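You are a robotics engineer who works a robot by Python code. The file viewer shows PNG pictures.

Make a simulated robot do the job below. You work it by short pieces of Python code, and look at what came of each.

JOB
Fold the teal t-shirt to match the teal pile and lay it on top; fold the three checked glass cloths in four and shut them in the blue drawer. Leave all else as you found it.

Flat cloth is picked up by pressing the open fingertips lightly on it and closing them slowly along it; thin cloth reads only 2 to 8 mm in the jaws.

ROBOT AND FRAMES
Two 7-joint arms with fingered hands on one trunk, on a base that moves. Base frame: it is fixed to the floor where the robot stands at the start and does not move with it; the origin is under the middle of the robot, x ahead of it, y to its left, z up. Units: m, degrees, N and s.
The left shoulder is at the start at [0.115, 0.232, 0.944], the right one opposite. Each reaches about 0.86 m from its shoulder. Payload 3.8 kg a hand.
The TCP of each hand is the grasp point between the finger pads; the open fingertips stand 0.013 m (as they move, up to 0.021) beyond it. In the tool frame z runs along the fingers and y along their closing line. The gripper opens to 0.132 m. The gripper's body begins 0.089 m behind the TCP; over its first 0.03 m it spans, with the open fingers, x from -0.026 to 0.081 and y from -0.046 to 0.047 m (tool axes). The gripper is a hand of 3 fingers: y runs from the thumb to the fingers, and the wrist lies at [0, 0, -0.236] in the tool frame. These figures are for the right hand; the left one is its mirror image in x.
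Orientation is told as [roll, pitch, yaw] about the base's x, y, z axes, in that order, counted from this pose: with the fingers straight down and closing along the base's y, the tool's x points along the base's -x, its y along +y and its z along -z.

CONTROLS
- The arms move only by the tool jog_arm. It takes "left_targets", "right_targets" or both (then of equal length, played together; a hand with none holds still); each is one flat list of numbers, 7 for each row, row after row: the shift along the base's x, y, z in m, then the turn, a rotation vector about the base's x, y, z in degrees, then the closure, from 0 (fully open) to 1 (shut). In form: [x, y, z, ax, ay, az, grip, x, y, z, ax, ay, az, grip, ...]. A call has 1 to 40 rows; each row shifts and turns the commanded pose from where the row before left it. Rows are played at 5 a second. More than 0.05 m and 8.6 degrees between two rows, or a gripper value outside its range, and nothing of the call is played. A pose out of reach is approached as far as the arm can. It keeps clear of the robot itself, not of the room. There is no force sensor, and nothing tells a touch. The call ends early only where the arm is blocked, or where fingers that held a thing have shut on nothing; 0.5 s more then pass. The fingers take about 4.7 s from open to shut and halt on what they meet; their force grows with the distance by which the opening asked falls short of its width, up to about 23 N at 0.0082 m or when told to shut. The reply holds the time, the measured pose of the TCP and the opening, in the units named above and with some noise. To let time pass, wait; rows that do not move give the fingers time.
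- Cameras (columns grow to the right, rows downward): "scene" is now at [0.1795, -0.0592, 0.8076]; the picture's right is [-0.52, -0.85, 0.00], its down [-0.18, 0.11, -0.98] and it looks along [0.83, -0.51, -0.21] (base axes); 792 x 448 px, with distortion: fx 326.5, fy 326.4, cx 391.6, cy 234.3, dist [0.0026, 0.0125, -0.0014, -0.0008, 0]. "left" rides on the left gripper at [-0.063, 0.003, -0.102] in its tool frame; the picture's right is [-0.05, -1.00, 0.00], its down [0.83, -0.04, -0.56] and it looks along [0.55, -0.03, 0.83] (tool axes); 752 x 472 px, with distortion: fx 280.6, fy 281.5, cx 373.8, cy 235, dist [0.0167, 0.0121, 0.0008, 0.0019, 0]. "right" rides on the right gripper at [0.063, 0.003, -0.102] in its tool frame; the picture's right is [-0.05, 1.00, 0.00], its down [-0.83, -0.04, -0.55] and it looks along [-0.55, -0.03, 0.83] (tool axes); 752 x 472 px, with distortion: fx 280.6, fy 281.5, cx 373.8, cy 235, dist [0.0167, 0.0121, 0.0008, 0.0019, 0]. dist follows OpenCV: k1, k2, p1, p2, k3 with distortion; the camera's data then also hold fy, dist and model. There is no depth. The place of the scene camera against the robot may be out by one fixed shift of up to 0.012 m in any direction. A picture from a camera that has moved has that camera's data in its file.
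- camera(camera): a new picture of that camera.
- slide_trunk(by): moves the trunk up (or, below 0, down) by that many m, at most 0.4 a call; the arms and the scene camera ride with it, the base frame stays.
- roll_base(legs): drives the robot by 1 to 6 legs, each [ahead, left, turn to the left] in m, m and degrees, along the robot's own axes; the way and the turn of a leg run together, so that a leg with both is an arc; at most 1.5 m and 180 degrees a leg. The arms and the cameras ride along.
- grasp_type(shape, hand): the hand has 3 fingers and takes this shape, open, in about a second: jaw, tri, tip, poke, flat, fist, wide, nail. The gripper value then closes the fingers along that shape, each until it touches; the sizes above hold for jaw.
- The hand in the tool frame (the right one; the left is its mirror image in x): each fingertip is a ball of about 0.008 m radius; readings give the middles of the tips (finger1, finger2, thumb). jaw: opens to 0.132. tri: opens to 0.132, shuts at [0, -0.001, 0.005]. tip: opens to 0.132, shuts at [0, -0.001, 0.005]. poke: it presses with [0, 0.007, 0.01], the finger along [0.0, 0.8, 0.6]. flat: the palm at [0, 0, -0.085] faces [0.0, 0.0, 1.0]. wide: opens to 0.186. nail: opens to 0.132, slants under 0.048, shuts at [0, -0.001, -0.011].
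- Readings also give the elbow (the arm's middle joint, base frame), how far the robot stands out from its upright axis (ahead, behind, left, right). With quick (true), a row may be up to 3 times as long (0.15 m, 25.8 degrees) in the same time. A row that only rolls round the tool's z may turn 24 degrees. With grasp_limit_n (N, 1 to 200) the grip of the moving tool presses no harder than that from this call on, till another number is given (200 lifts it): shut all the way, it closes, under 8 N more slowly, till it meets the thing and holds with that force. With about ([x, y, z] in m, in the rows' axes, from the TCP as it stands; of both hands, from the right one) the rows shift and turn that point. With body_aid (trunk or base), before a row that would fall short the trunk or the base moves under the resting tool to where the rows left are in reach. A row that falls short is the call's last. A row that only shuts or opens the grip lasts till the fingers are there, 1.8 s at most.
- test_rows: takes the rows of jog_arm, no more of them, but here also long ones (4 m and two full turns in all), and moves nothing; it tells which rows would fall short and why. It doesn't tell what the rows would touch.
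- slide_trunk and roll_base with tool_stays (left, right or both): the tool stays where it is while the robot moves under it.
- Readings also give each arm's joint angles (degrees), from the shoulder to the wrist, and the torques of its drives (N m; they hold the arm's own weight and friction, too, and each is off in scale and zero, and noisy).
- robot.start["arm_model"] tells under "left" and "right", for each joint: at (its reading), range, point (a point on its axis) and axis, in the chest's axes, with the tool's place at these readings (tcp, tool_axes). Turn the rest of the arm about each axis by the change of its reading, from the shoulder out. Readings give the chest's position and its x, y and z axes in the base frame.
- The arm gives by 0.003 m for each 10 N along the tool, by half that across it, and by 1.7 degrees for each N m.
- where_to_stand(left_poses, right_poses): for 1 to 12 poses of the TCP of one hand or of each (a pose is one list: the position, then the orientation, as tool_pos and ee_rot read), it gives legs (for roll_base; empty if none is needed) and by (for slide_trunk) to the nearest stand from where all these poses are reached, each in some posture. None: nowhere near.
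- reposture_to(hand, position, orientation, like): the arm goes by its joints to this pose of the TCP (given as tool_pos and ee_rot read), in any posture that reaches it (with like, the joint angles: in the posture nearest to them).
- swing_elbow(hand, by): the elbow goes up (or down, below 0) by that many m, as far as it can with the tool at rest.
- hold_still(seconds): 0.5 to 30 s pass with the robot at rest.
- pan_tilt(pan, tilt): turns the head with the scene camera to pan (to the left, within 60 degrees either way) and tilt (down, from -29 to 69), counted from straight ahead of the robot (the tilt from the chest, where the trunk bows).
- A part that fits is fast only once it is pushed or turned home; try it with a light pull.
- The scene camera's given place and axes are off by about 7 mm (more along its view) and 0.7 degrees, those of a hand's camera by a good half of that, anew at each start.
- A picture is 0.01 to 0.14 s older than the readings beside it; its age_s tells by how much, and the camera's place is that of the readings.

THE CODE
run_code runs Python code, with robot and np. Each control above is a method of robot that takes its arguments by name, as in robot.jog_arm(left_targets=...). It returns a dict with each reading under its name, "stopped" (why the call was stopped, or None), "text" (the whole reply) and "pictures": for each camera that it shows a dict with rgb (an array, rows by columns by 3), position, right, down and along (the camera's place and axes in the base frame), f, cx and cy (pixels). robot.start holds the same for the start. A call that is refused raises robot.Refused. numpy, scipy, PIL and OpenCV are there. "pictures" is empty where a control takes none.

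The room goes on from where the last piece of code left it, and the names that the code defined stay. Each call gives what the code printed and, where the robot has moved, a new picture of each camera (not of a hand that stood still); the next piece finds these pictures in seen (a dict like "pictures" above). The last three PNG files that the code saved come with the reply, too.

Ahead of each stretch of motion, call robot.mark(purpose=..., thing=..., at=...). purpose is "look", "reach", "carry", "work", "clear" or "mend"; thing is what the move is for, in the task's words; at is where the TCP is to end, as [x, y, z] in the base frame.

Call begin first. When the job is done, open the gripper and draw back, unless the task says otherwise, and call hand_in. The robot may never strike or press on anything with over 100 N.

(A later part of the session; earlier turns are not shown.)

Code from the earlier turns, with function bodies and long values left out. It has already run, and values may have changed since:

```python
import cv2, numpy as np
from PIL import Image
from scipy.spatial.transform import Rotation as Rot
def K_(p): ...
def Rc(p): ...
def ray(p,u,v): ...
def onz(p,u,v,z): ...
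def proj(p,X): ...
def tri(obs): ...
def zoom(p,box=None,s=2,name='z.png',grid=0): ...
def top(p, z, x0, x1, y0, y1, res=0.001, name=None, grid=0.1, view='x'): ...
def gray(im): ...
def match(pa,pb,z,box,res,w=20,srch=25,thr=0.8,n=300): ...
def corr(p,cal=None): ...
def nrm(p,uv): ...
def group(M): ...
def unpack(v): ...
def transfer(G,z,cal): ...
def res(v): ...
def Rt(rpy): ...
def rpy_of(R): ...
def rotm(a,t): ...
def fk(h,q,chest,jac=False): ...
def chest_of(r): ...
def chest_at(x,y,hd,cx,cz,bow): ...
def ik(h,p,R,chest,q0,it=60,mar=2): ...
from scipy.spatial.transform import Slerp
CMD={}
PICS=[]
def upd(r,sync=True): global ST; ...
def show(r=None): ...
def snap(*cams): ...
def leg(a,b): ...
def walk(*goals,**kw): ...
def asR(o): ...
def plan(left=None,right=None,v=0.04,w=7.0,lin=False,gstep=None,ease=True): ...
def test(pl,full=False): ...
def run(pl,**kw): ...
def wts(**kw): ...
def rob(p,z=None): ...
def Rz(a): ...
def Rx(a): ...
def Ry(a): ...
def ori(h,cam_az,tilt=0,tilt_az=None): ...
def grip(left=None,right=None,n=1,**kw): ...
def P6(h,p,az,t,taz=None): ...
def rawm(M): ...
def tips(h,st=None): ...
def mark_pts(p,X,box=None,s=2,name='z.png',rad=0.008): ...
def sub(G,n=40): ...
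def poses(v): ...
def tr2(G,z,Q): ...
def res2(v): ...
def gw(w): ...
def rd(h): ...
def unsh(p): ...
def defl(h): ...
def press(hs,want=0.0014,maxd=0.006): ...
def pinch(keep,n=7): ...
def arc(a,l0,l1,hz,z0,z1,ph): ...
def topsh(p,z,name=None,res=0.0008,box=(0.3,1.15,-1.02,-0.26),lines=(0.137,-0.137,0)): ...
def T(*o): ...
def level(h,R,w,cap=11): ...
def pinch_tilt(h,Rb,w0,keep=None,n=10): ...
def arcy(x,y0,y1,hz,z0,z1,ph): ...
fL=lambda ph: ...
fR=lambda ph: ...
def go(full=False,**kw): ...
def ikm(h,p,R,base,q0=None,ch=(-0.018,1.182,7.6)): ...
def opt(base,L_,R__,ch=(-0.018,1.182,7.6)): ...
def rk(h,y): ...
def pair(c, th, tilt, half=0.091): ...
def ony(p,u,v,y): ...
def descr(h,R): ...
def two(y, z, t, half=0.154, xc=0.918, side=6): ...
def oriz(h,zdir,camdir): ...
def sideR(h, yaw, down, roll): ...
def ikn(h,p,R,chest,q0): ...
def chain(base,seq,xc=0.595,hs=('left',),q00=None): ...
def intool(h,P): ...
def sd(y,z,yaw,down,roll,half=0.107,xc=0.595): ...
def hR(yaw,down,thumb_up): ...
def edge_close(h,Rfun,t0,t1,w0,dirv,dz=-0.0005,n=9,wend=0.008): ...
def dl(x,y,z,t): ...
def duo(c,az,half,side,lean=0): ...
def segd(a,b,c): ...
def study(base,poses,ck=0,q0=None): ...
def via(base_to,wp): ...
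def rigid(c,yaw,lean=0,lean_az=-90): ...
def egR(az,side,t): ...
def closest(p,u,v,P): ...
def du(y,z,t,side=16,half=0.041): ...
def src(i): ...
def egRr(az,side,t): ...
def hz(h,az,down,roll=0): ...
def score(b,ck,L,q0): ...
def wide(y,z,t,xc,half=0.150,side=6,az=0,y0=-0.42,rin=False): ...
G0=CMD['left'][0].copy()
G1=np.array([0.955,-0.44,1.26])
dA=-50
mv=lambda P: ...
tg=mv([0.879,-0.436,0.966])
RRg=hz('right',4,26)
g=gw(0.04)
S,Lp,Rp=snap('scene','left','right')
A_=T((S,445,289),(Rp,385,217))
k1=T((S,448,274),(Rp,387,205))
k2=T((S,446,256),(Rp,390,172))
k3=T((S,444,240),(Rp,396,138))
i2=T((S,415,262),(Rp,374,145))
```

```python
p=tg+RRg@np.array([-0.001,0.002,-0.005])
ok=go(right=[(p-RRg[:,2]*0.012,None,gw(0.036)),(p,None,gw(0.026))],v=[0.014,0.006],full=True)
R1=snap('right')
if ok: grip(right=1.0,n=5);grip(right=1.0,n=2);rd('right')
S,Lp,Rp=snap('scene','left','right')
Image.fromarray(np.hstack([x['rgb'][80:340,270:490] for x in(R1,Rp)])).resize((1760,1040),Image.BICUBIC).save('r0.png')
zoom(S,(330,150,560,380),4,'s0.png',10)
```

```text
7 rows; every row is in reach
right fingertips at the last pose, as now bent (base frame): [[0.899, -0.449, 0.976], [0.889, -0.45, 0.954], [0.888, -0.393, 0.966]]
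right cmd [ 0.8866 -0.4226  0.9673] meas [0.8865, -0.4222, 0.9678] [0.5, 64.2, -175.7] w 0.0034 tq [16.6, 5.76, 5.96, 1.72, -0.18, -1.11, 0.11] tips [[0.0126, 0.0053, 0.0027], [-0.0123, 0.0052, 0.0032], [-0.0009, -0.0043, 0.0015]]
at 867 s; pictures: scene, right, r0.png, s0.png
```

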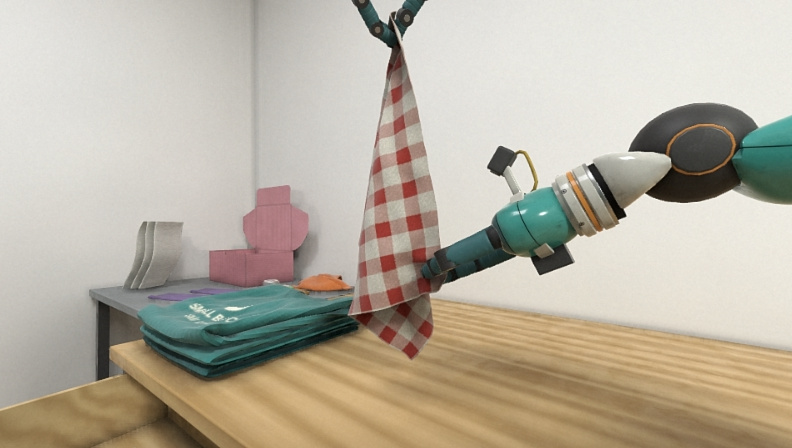

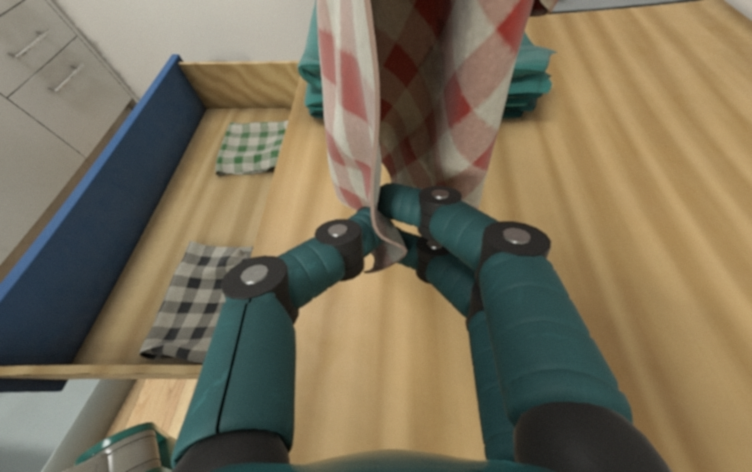

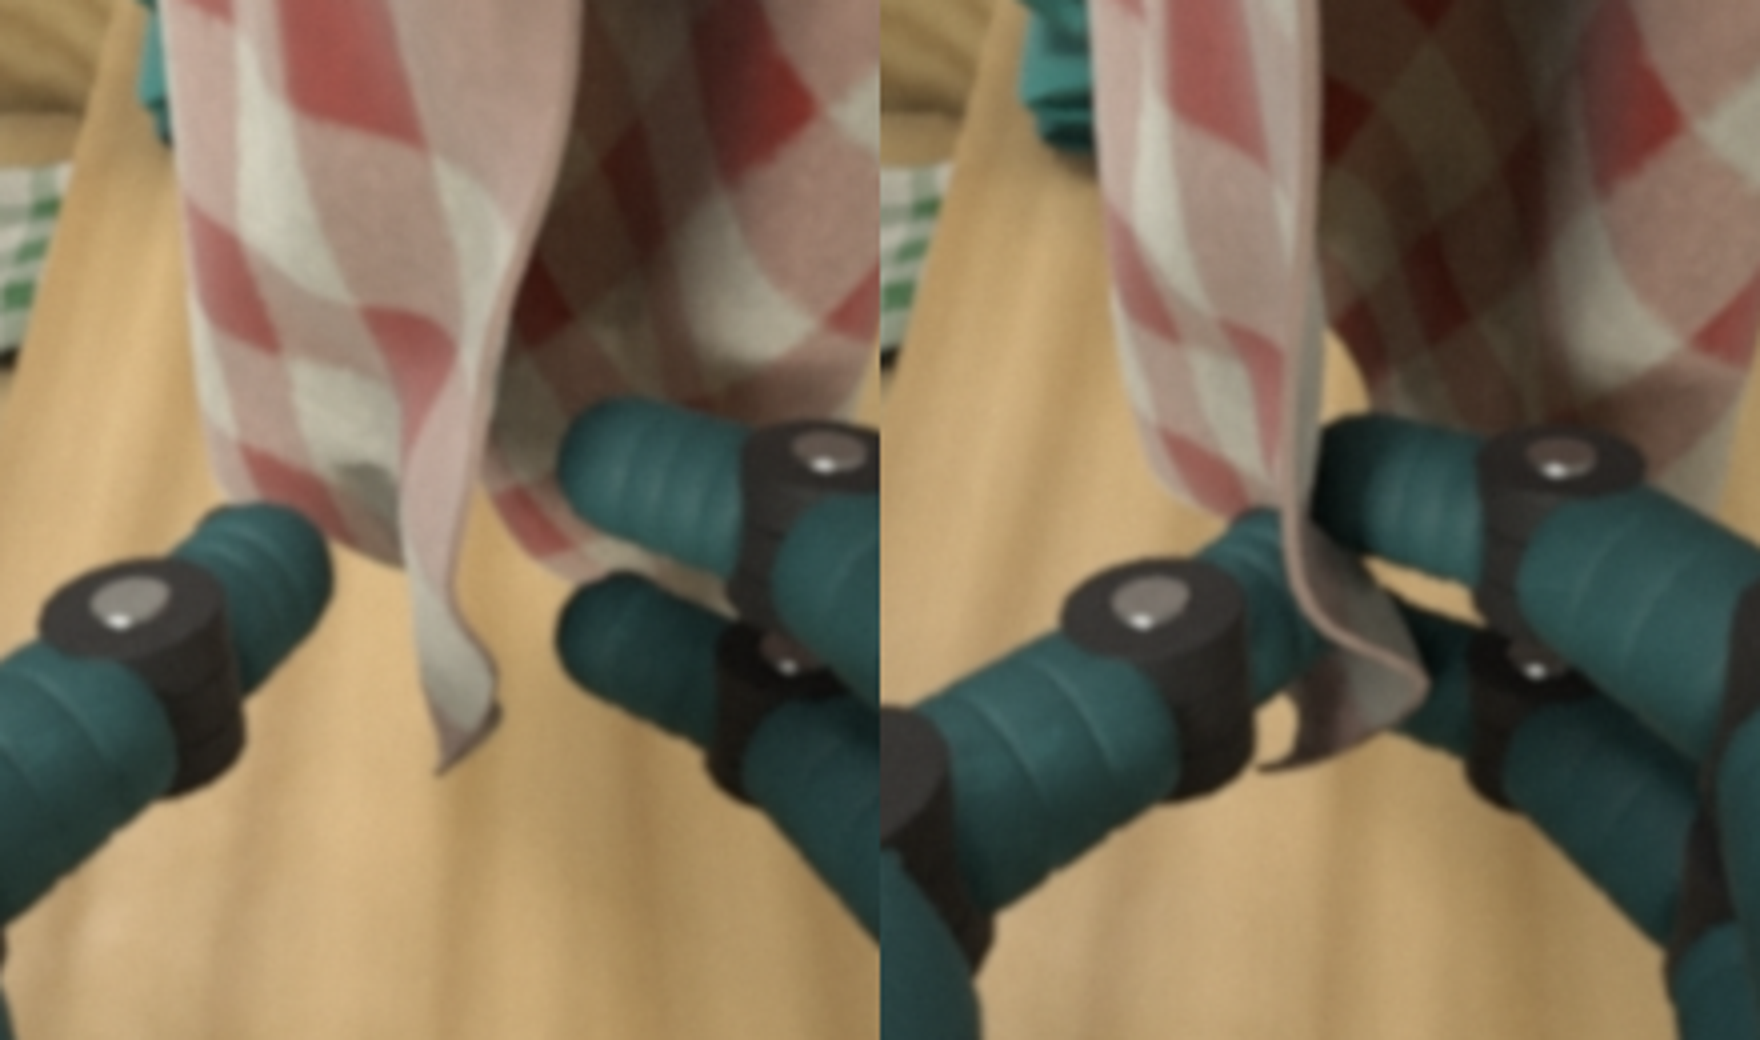

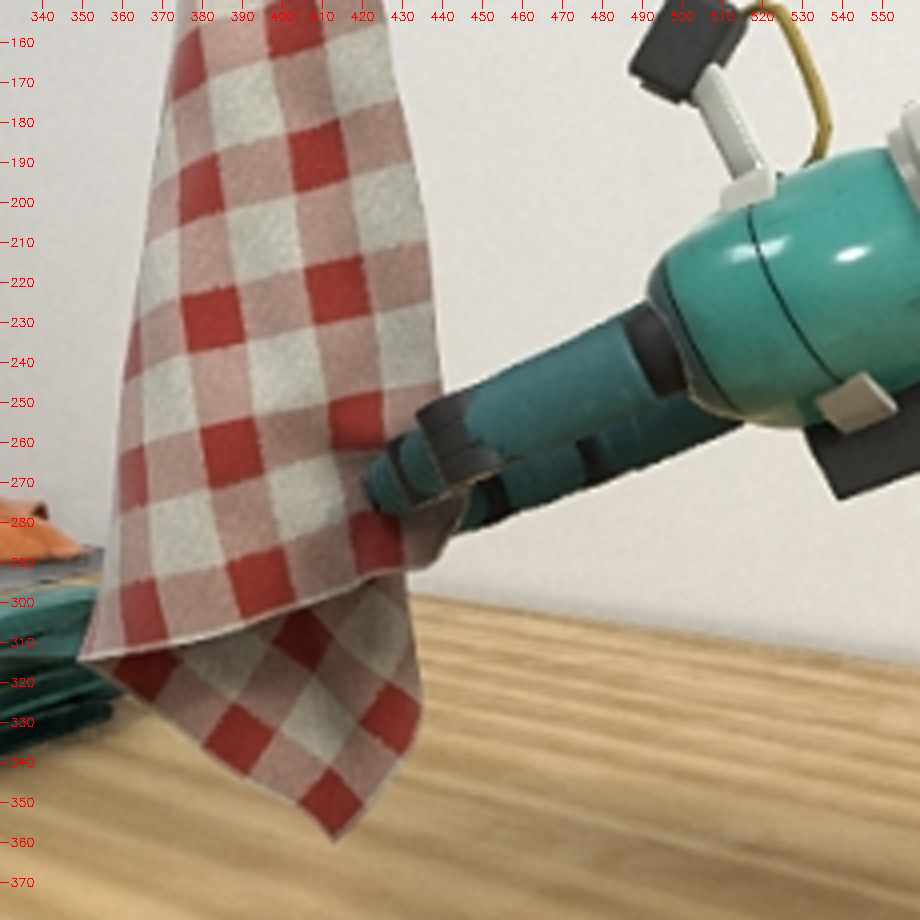

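```python
robot.mark(purpose='mend',thing='red checked glass cloth: spread it between the hands',at=[1.01,-0.35,1.10])
XC,AZ=0.86,5
wd=lambda y,z,t,half=0.149,side=2:wide(y,z,t,XC,half=half,side=side,az=AZ,rin=True)
E=wd(-0.365,1.10,8)
a0,b0=CMD['left'][0].copy(),CMD['right'][0].copy();c0=(a0+b0)/2;c1=(E[0][0]+E[1][0])/2
d0=(a0-b0)/np.linalg.norm(a0-b0);d1=(E[0][0]-E[1][0])/np.linalg.norm(E[0][0]-E[1][0])
SL=Slerp([0,1],Rot.from_matrix([CMD['left'][1],E[0][1]]));SR=Slerp([0,1],Rot.from_matrix([CMD['right'][1],E[1][1]]))
Lw=[];Rw=[]
for f in (0.2,0.4,0.6,0.8):
    d=d0*(1-f)+d1*f;d/=np.linalg.norm(d);c=c0+(c1-c0)*f+[0,0,0.035*np.sin(np.pi*f)]
    Lw.append((c+d*0.146,SL(f).as_matrix()));Rw.append((c-d*0.146,SR(f).as_matrix()))
ok=go(left=Lw+[E[0]],right=Rw+[E[1]],v=0.022,w=6,full=True)
if ok: upd(robot.pan_tilt(pan=2,tilt=0),sync=False)
rd('left');rd('right')
S,Lp,Rp=snap('scene','left','right')
```

```text
14 rows; every row is in reach
left fingertips at the last pose, as now bent (base frame): [[1.016, -0.35, 1.098], [0.992, -0.347, 1.096], [1.004, -0.356, 1.1]]
right fingertips at the last pose, as now bent (base frame): [[0.72, -0.382, 1.099], [0.696, -0.384, 1.098], [0.707, -0.374, 1.099]]
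left cmd [ 1.0036 -0.3522  1.1   ] meas [1.0045, -0.3521, 1.1005] [-8.0, 1.8, 4.6] w 0.0 tq [11.31, 2.72, 6.6, -1.87, 0.03, -0.14, 0.06] tips [[-0.0118, 0.0036, 0.0032], [0.0115, 0.0038, 0.0025], [-0.0004, -0.0038, 0.0022]]
right cmd [ 0.7068 -0.3782  1.1   ] meas [0.7068, -0.3776, 1.1004] [8.1, 2.0, -174.6] w 0.0023 tq [15.45, 2.32, 4.93, -2.28, -0.22, 0.0, 0.12] tips [[0.0126, 0.0053, 0.0027], [-0.0124, 0.0041, 0.0023], [-0.0009, -0.0043, 0.0015]]
at 872 s; pictures: scene, right, left
```

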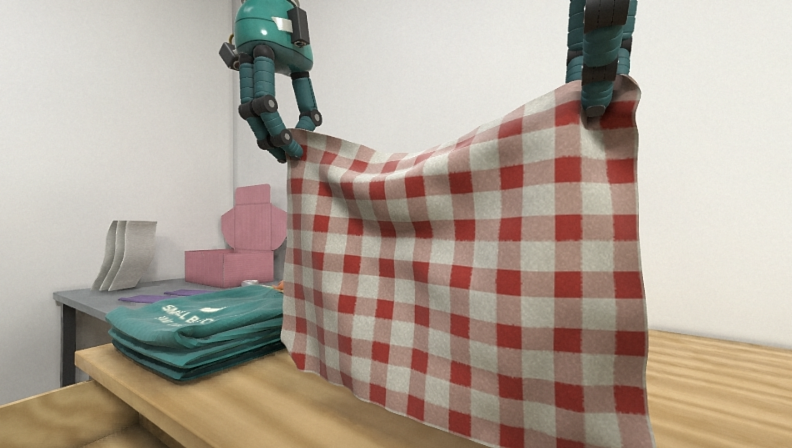

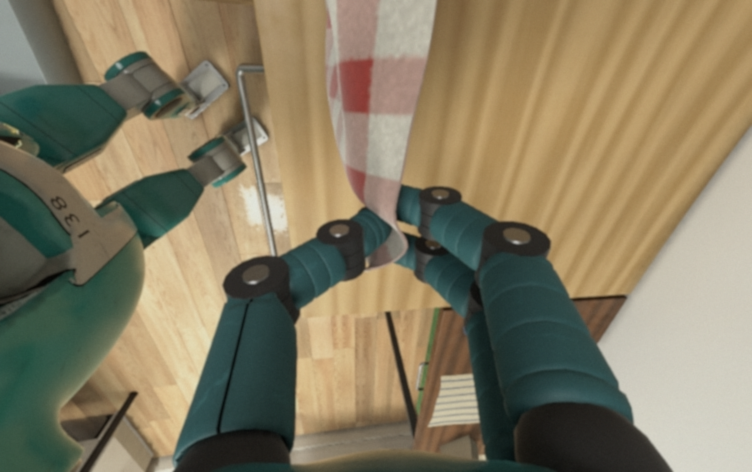

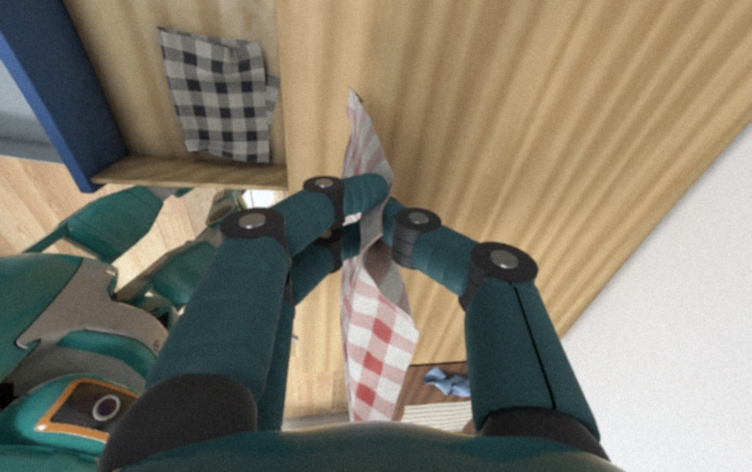

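```python
robot.mark(purpose='work',thing='red checked glass cloth: lay and fold in half',at=[1.01,-0.375,0.825])
h_=0.152
W=[wd(-0.348,1.068,6,h_),wd(-0.366,1.043,6,h_),wd(-0.435,0.992,7,h_),wd(-0.505,0.93,9,h_)]
ok=go(left=[w[0] for w in W],right=[w[1] for w in W],v=[0.015,0.013,0.018,0.018],w=6,full=True)
if ok: upd(robot.pan_tilt(pan=2,tilt=14),sync=False)
rd('left');rd('right')
S,Lp,Rp=snap('scene','left','right')
a=top(S,0.804,0.64,1.08,-0.58,-0.28,0.0005,None,0.05,'y');b=top(Lp,0.804,0.64,1.08,-0.58,-0.28,0.0005,None,0.05,'y')
Image.fromarray(np.vstack([a,b])).save('t.png')
```

```text
16 rows; every row is in reach
left fingertips at the last pose, as now bent (base frame): [[1.031, -0.488, 0.926], [1.007, -0.489, 0.927], [1.02, -0.496, 0.929]]
right fingertips at the last pose, as now bent (base frame): [[0.729, -0.522, 0.929], [0.705, -0.523, 0.928], [0.716, -0.514, 0.929]]
left cmd [ 1.0188 -0.4914  0.93  ] meas [1.0195, -0.4911, 0.9302] [-9.1, 2.1, 4.5] w 0.0 tq [15.46, 5.92, 3.61, -1.46, 0.09, -0.11, 0.06] tips [[-0.0118, 0.0036, 0.0032], [0.0115, 0.0038, 0.0025], [-0.0004, -0.0038, 0.0022]]
right cmd [ 0.716  -0.5179  0.93  ] meas [0.7158, -0.5175, 0.9302] [9.2, 2.2, -174.7] w 0.0023 tq [17.93, 4.2, 5.77, -0.18, -0.23, -0.03, 0.1] tips [[0.0126, 0.0053, 0.0027], [-0.0124, 0.0041, 0.0023], [-0.0009, -0.0043, 0.0015]]
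at 877 s; pictures: scene, right, left, t.png
```

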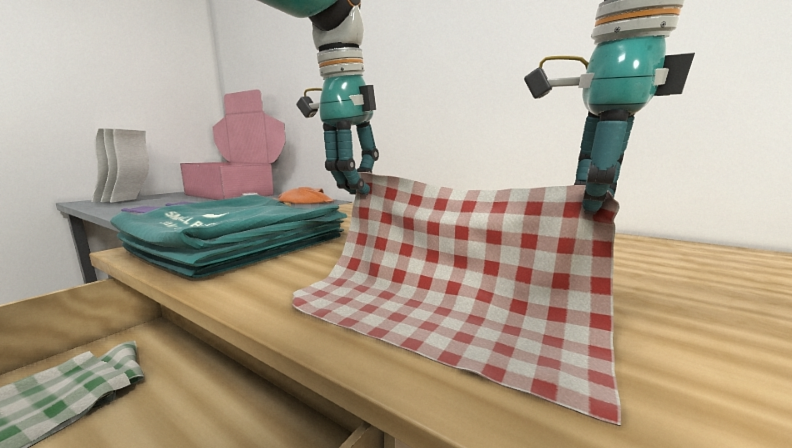

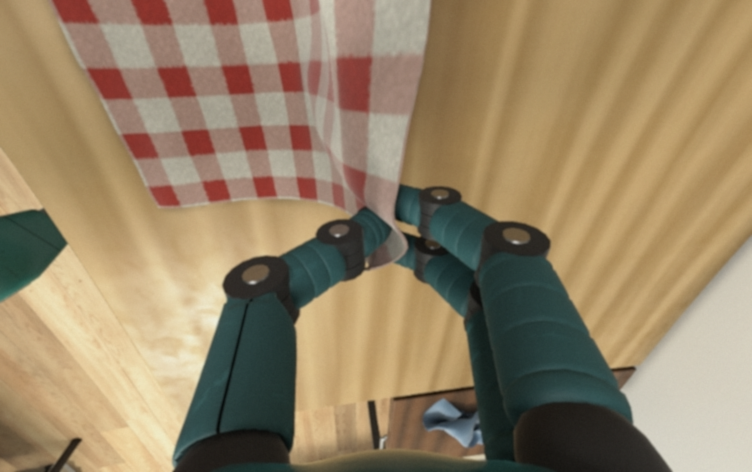

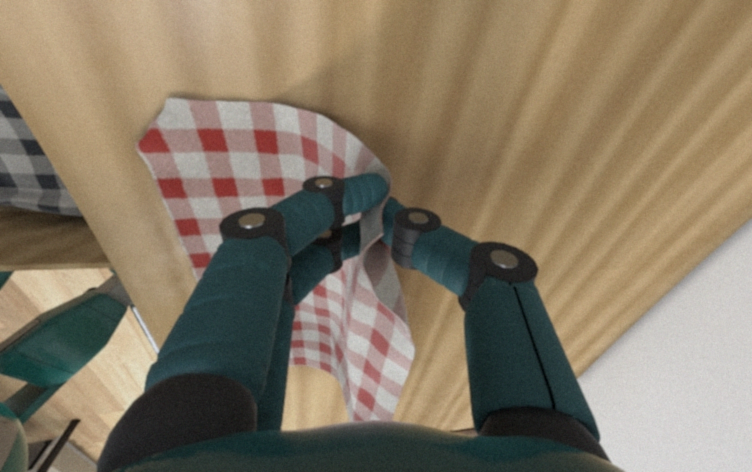

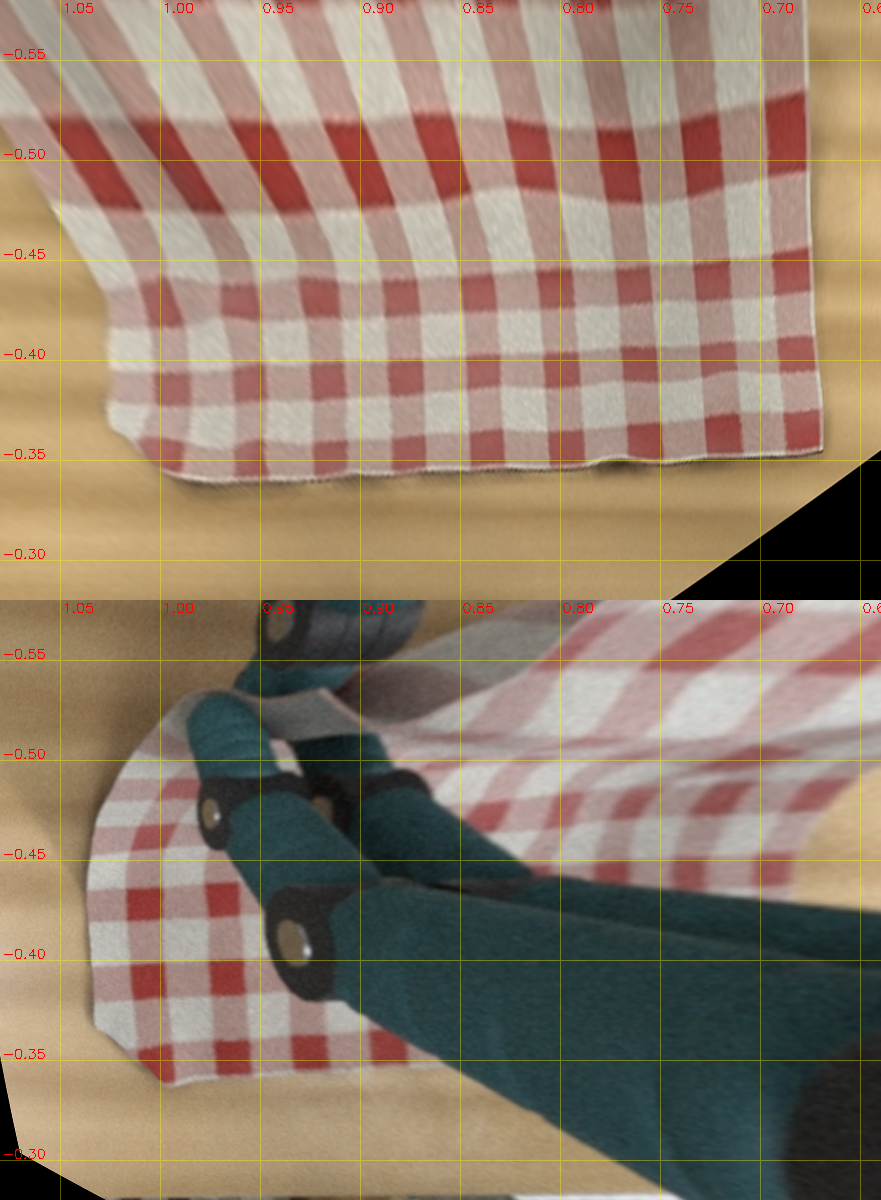

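```python
W=[wd(-0.55,0.925,18,h_),wd(-0.59,0.92,28,h_)]
ok=go(left=[w[0] for w in W],right=[w[1] for w in W],v=0.012,w=5,full=True)
rd('left');rd('right')
S,Lp,Rp=snap('scene','left','right')
a=top(S,0.804,0.64,1.08,-0.60,-0.30,0.0005,None,0.05,'y');b=top(Lp,0.804,0.64,1.08,-0.60,-0.30,0.0005,None,0.05,'y')
Image.fromarray(np.vstack([a,b])).save('t.png')
```

```text
9 rows; every row is in reach
left fingertips at the last pose, as now bent (base frame): [[1.039, -0.575, 0.916], [1.015, -0.575, 0.916], [1.027, -0.581, 0.92]]
right fingertips at the last pose, as now bent (base frame): [[0.736, -0.607, 0.921], [0.712, -0.609, 0.919], [0.723, -0.6, 0.918]]
left cmd [ 1.0262 -0.5761  0.92  ] meas [1.0264, -0.5762, 0.9201] [-28.3, 1.8, 3.9] w 0.0 tq [15.3, 6.41, 2.55, -0.97, 0.03, -0.62, 0.01] tips [[-0.0118, 0.0036, 0.0032], [0.0115, 0.0038, 0.0025], [-0.0005, -0.0044, 0.0016]]
right cmd [ 0.7234 -0.6026  0.92  ] meas [0.7235, -0.6023, 0.9206] [28.0, 1.7, -173.9] w 0.0023 tq [18.52, 4.64, 5.86, -0.24, -0.46, -0.12, 0.14] tips [[0.0126, 0.0053, 0.0027], [-0.0124, 0.0041, 0.0023], [-0.0009, -0.0043, 0.0015]]
at 879 s; pictures: scene, right, left, t.png
```

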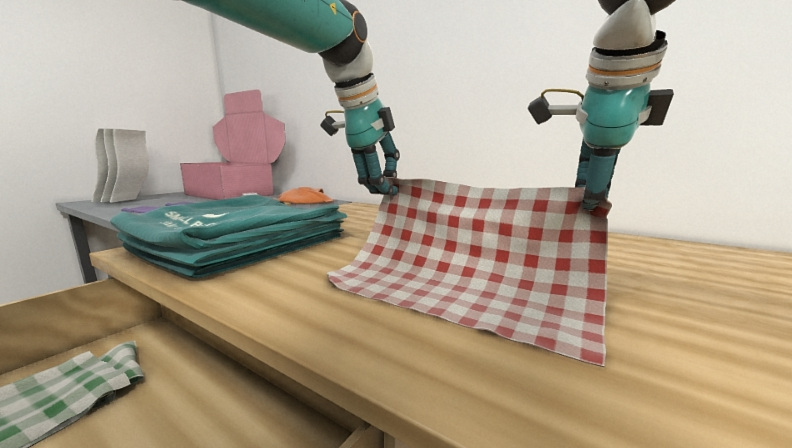

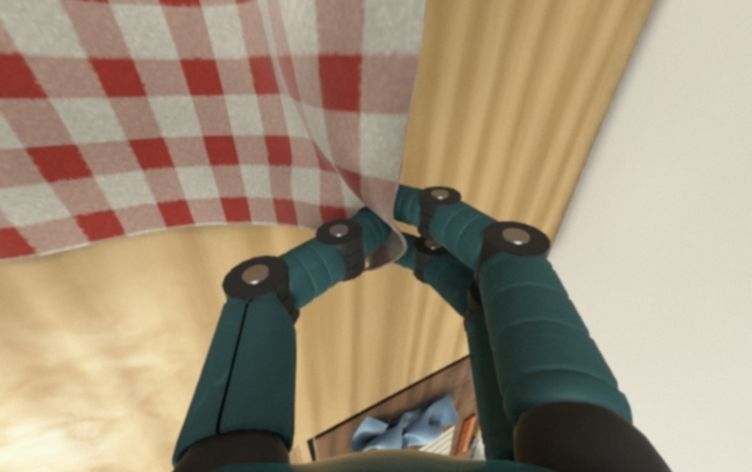

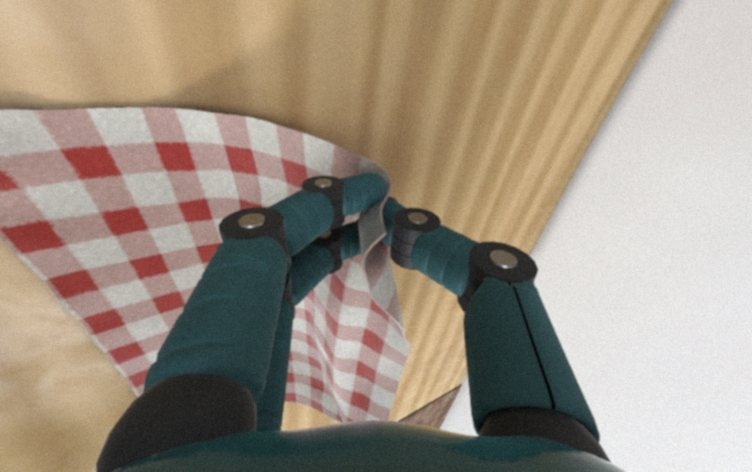

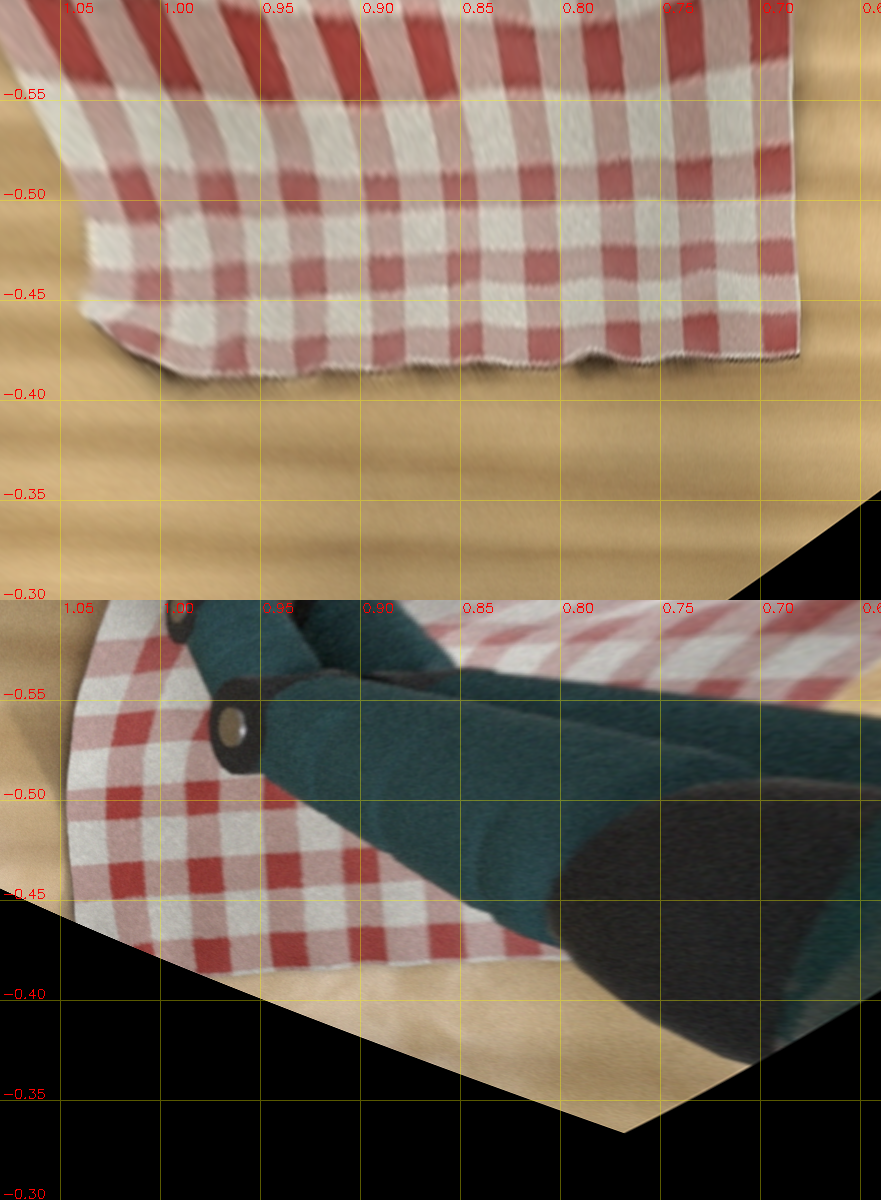

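```python
zoom(S,(315,245,395,305),12,'s0.png',10)
zoom(corr(PICS[-6]),(280,265,360,325),12,'s1.png',10)
```

```text
at 879 s; pictures: s0.png, s1.png
```

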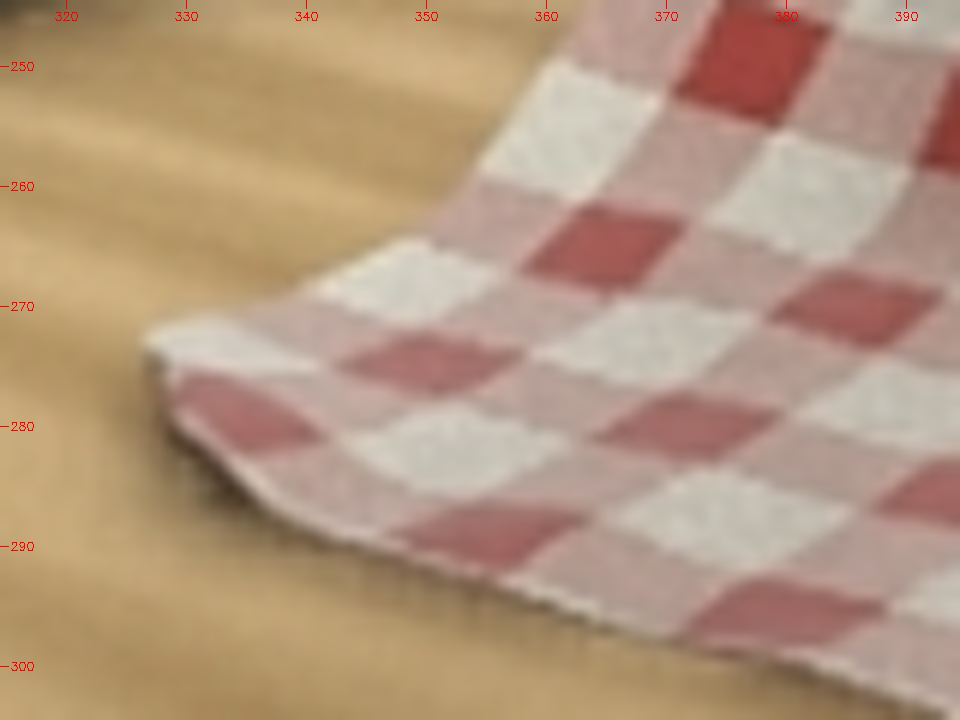

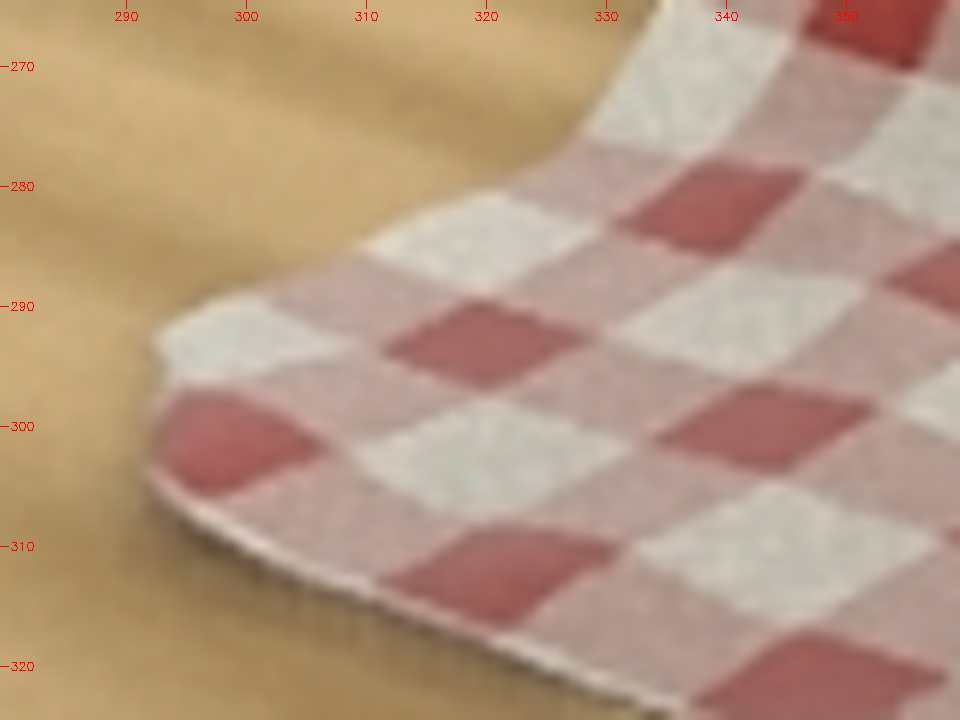

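```python
def wd(y,z,t,half=0.154,side=2,az=2.5,xc=0.864): return wide(y,z,t,xc,half=half,side=side,az=az,rin=True)
W=[wd(-0.57,0.897,26,0.153,az=4),wd(-0.53,0.882,25),wd(-0.49,0.862,28),wd(-0.466,0.84,31),wd(-0.458,0.828,33)]
ok=go(left=[w[0] for w in W],right=[w[1] for w in W],v=[0.016,0.016,0.016,0.012,0.008],w=5,full=True)
rd('left');rd('right')
S,Lp,Rp=snap('scene','left','right')
a=top(S,0.806,0.64,1.08,-0.62,-0.34,0.0005,None,0.05,'y');b=top(Lp,0.806,0.64,1.08,-0.62,-0.34,0.0005,None,0.05,'y')
Image.fromarray(np.vstack([a,b])).save('t.png');zoom(S,(290,200,660,400),4,'s0.png',20)
```

```text
14 rows; every row is in reach
left fingertips at the last pose, as now bent (base frame): [[1.032, -0.45, 0.824], [1.008, -0.45, 0.824], [1.02, -0.455, 0.83]]
right fingertips at the last pose, as now bent (base frame): [[0.724, -0.47, 0.829], [0.7, -0.47, 0.828], [0.712, -0.462, 0.825]]
left cmd [ 1.0195 -0.4512  0.828 ] meas [1.0204, -0.4512, 0.8277] [-33.2, 1.7, 1.6] w 0.0 tq [12.17, 4.38, 7.49, -1.23, -0.09, -0.56, -0.01] tips [[-0.0115, 0.0034, 0.0039], [0.0115, 0.0038, 0.0025], [-0.0008, -0.0032, 0.0008]]
right cmd [ 0.7118 -0.4647  0.828 ] meas [0.7117, -0.4644, 0.828] [32.9, 1.7, -176.4] w 0.0025 tq [16.03, 4.42, 5.06, 0.95, -0.56, 0.25, 0.11] tips [[0.0126, 0.0053, 0.0027], [-0.0118, 0.003, 0.0033], [-0.0009, -0.0043, 0.0015]]
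at 883 s; pictures: scene, right, left, t.png, s0.png
```

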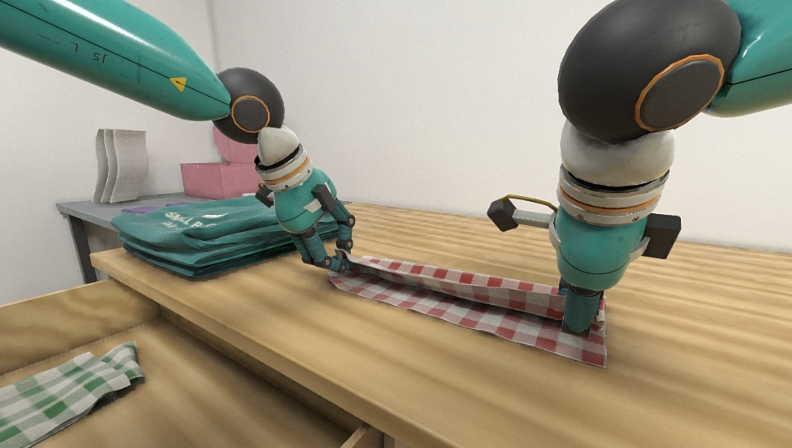

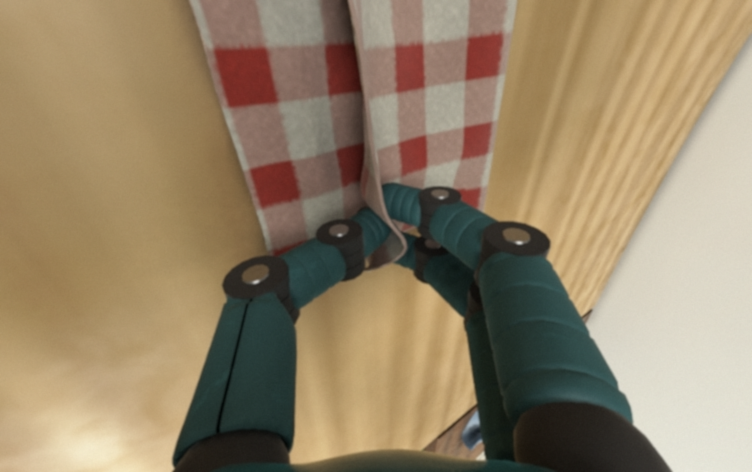

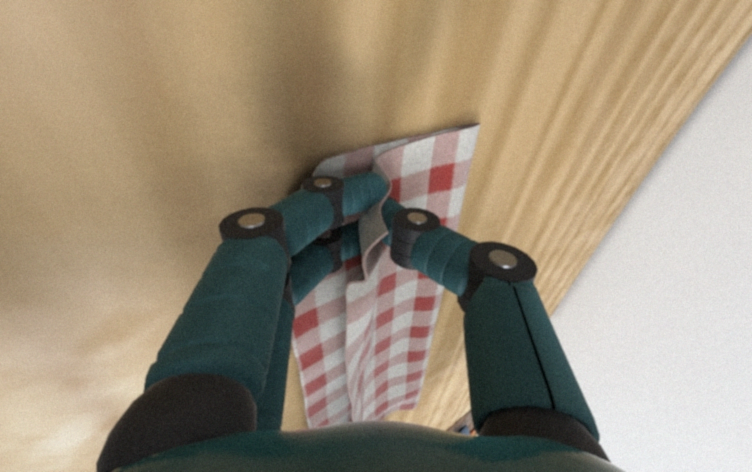

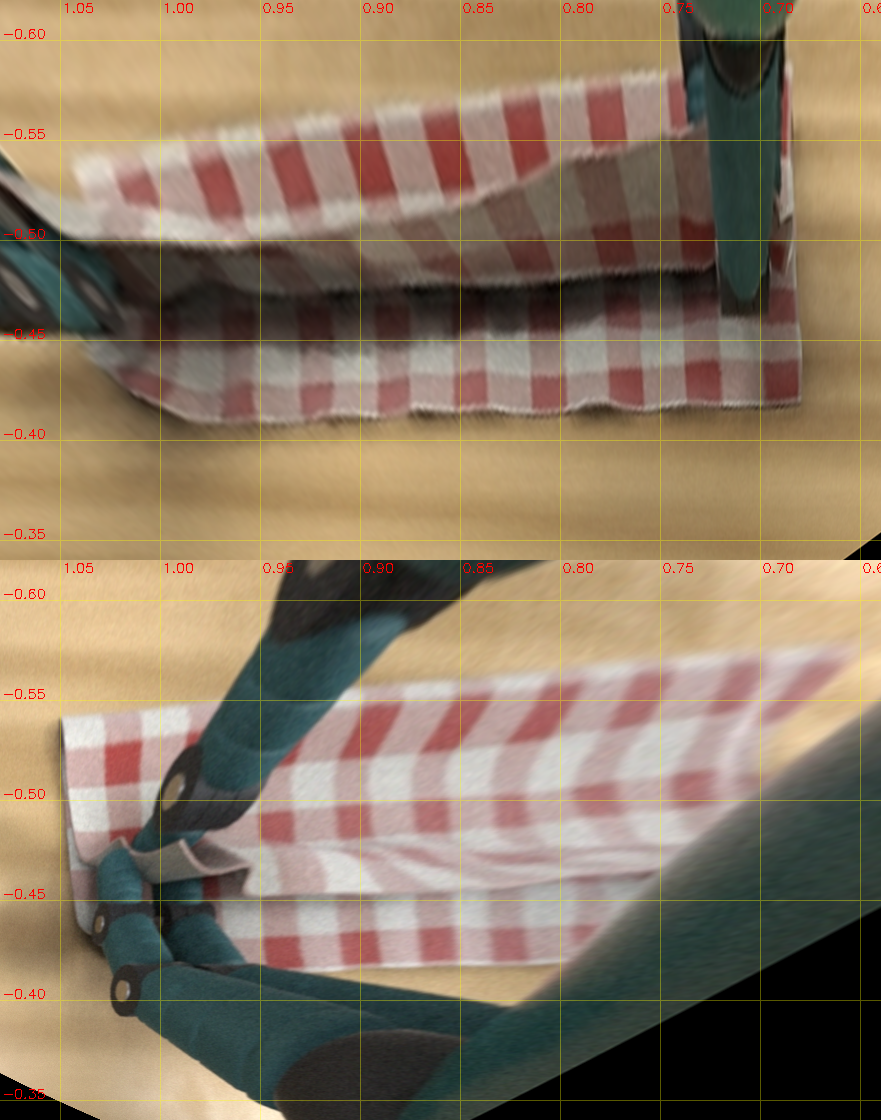

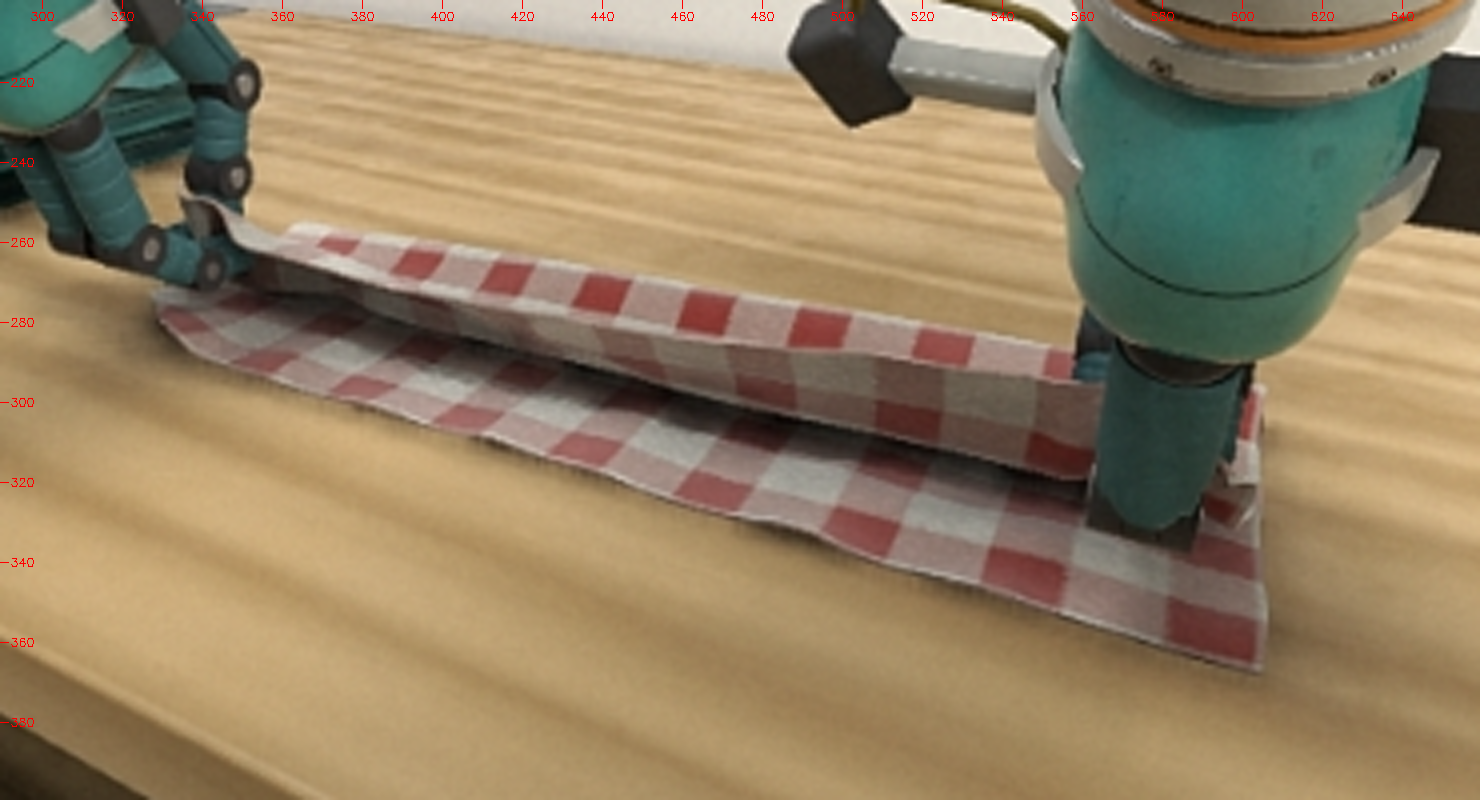

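```python
W=[wd(-0.450,0.828,43,0.155,az=2.0)]
ok=go(left=[w[0] for w in W],right=[w[1] for w in W],v=0.005,w=4,full=True)
R1,L1=snap('right','left');print(defl('left'),defl('right'))
robot.mark(purpose='clear',thing='red checked glass cloth',at=[1.06,-0.39,0.85])
g=gw(0.028)
W=[wd(-0.457,0.8365,43,0.156,az=2),wd(-0.432,0.835,39,0.172,az=2),wd(-0.405,0.842,32,0.195,az=2)]
if ok: ok=go(left=[w[0]+(g,) for w in W],right=[w[1]+(g,) for w in W],v=[0.004,0.009,0.014],gstep=0.05,full=True)
S,Lp,Rp=snap('scene','left','right')
a=top(S,0.808,0.64,1.08,-0.62,-0.34,0.0005,'t.png',0.05,'y');zoom(S,(290,200,660,400),4,'s0.png',20)
Image.fromarray(np.hstack([L1['rgb'],R1['rgb']])).save('l0.png')
```

```text
4 rows; every row is in reach
left fingertips at the last pose, as now bent (base frame): [[1.032, -0.445, 0.823], [1.008, -0.444, 0.824], [1.021, -0.449, 0.829]]
right fingertips at the last pose, as now bent (base frame): [[0.722, -0.46, 0.83], [0.698, -0.46, 0.828], [0.71, -0.453, 0.825]]
0.000500000000000056 0.0009000000000000119
12 rows; every row is in reach
left fingertips at the last pose, as now bent (base frame): [[1.071, -0.398, 0.837], [1.047, -0.397, 0.838], [1.059, -0.402, 0.842]]
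right fingertips at the last pose, as now bent (base frame): [[0.681, -0.417, 0.843], [0.657, -0.417, 0.841], [0.669, -0.409, 0.839]]
at 891 s; pictures: scene, right, left, t.png, s0.png, l0.png
```

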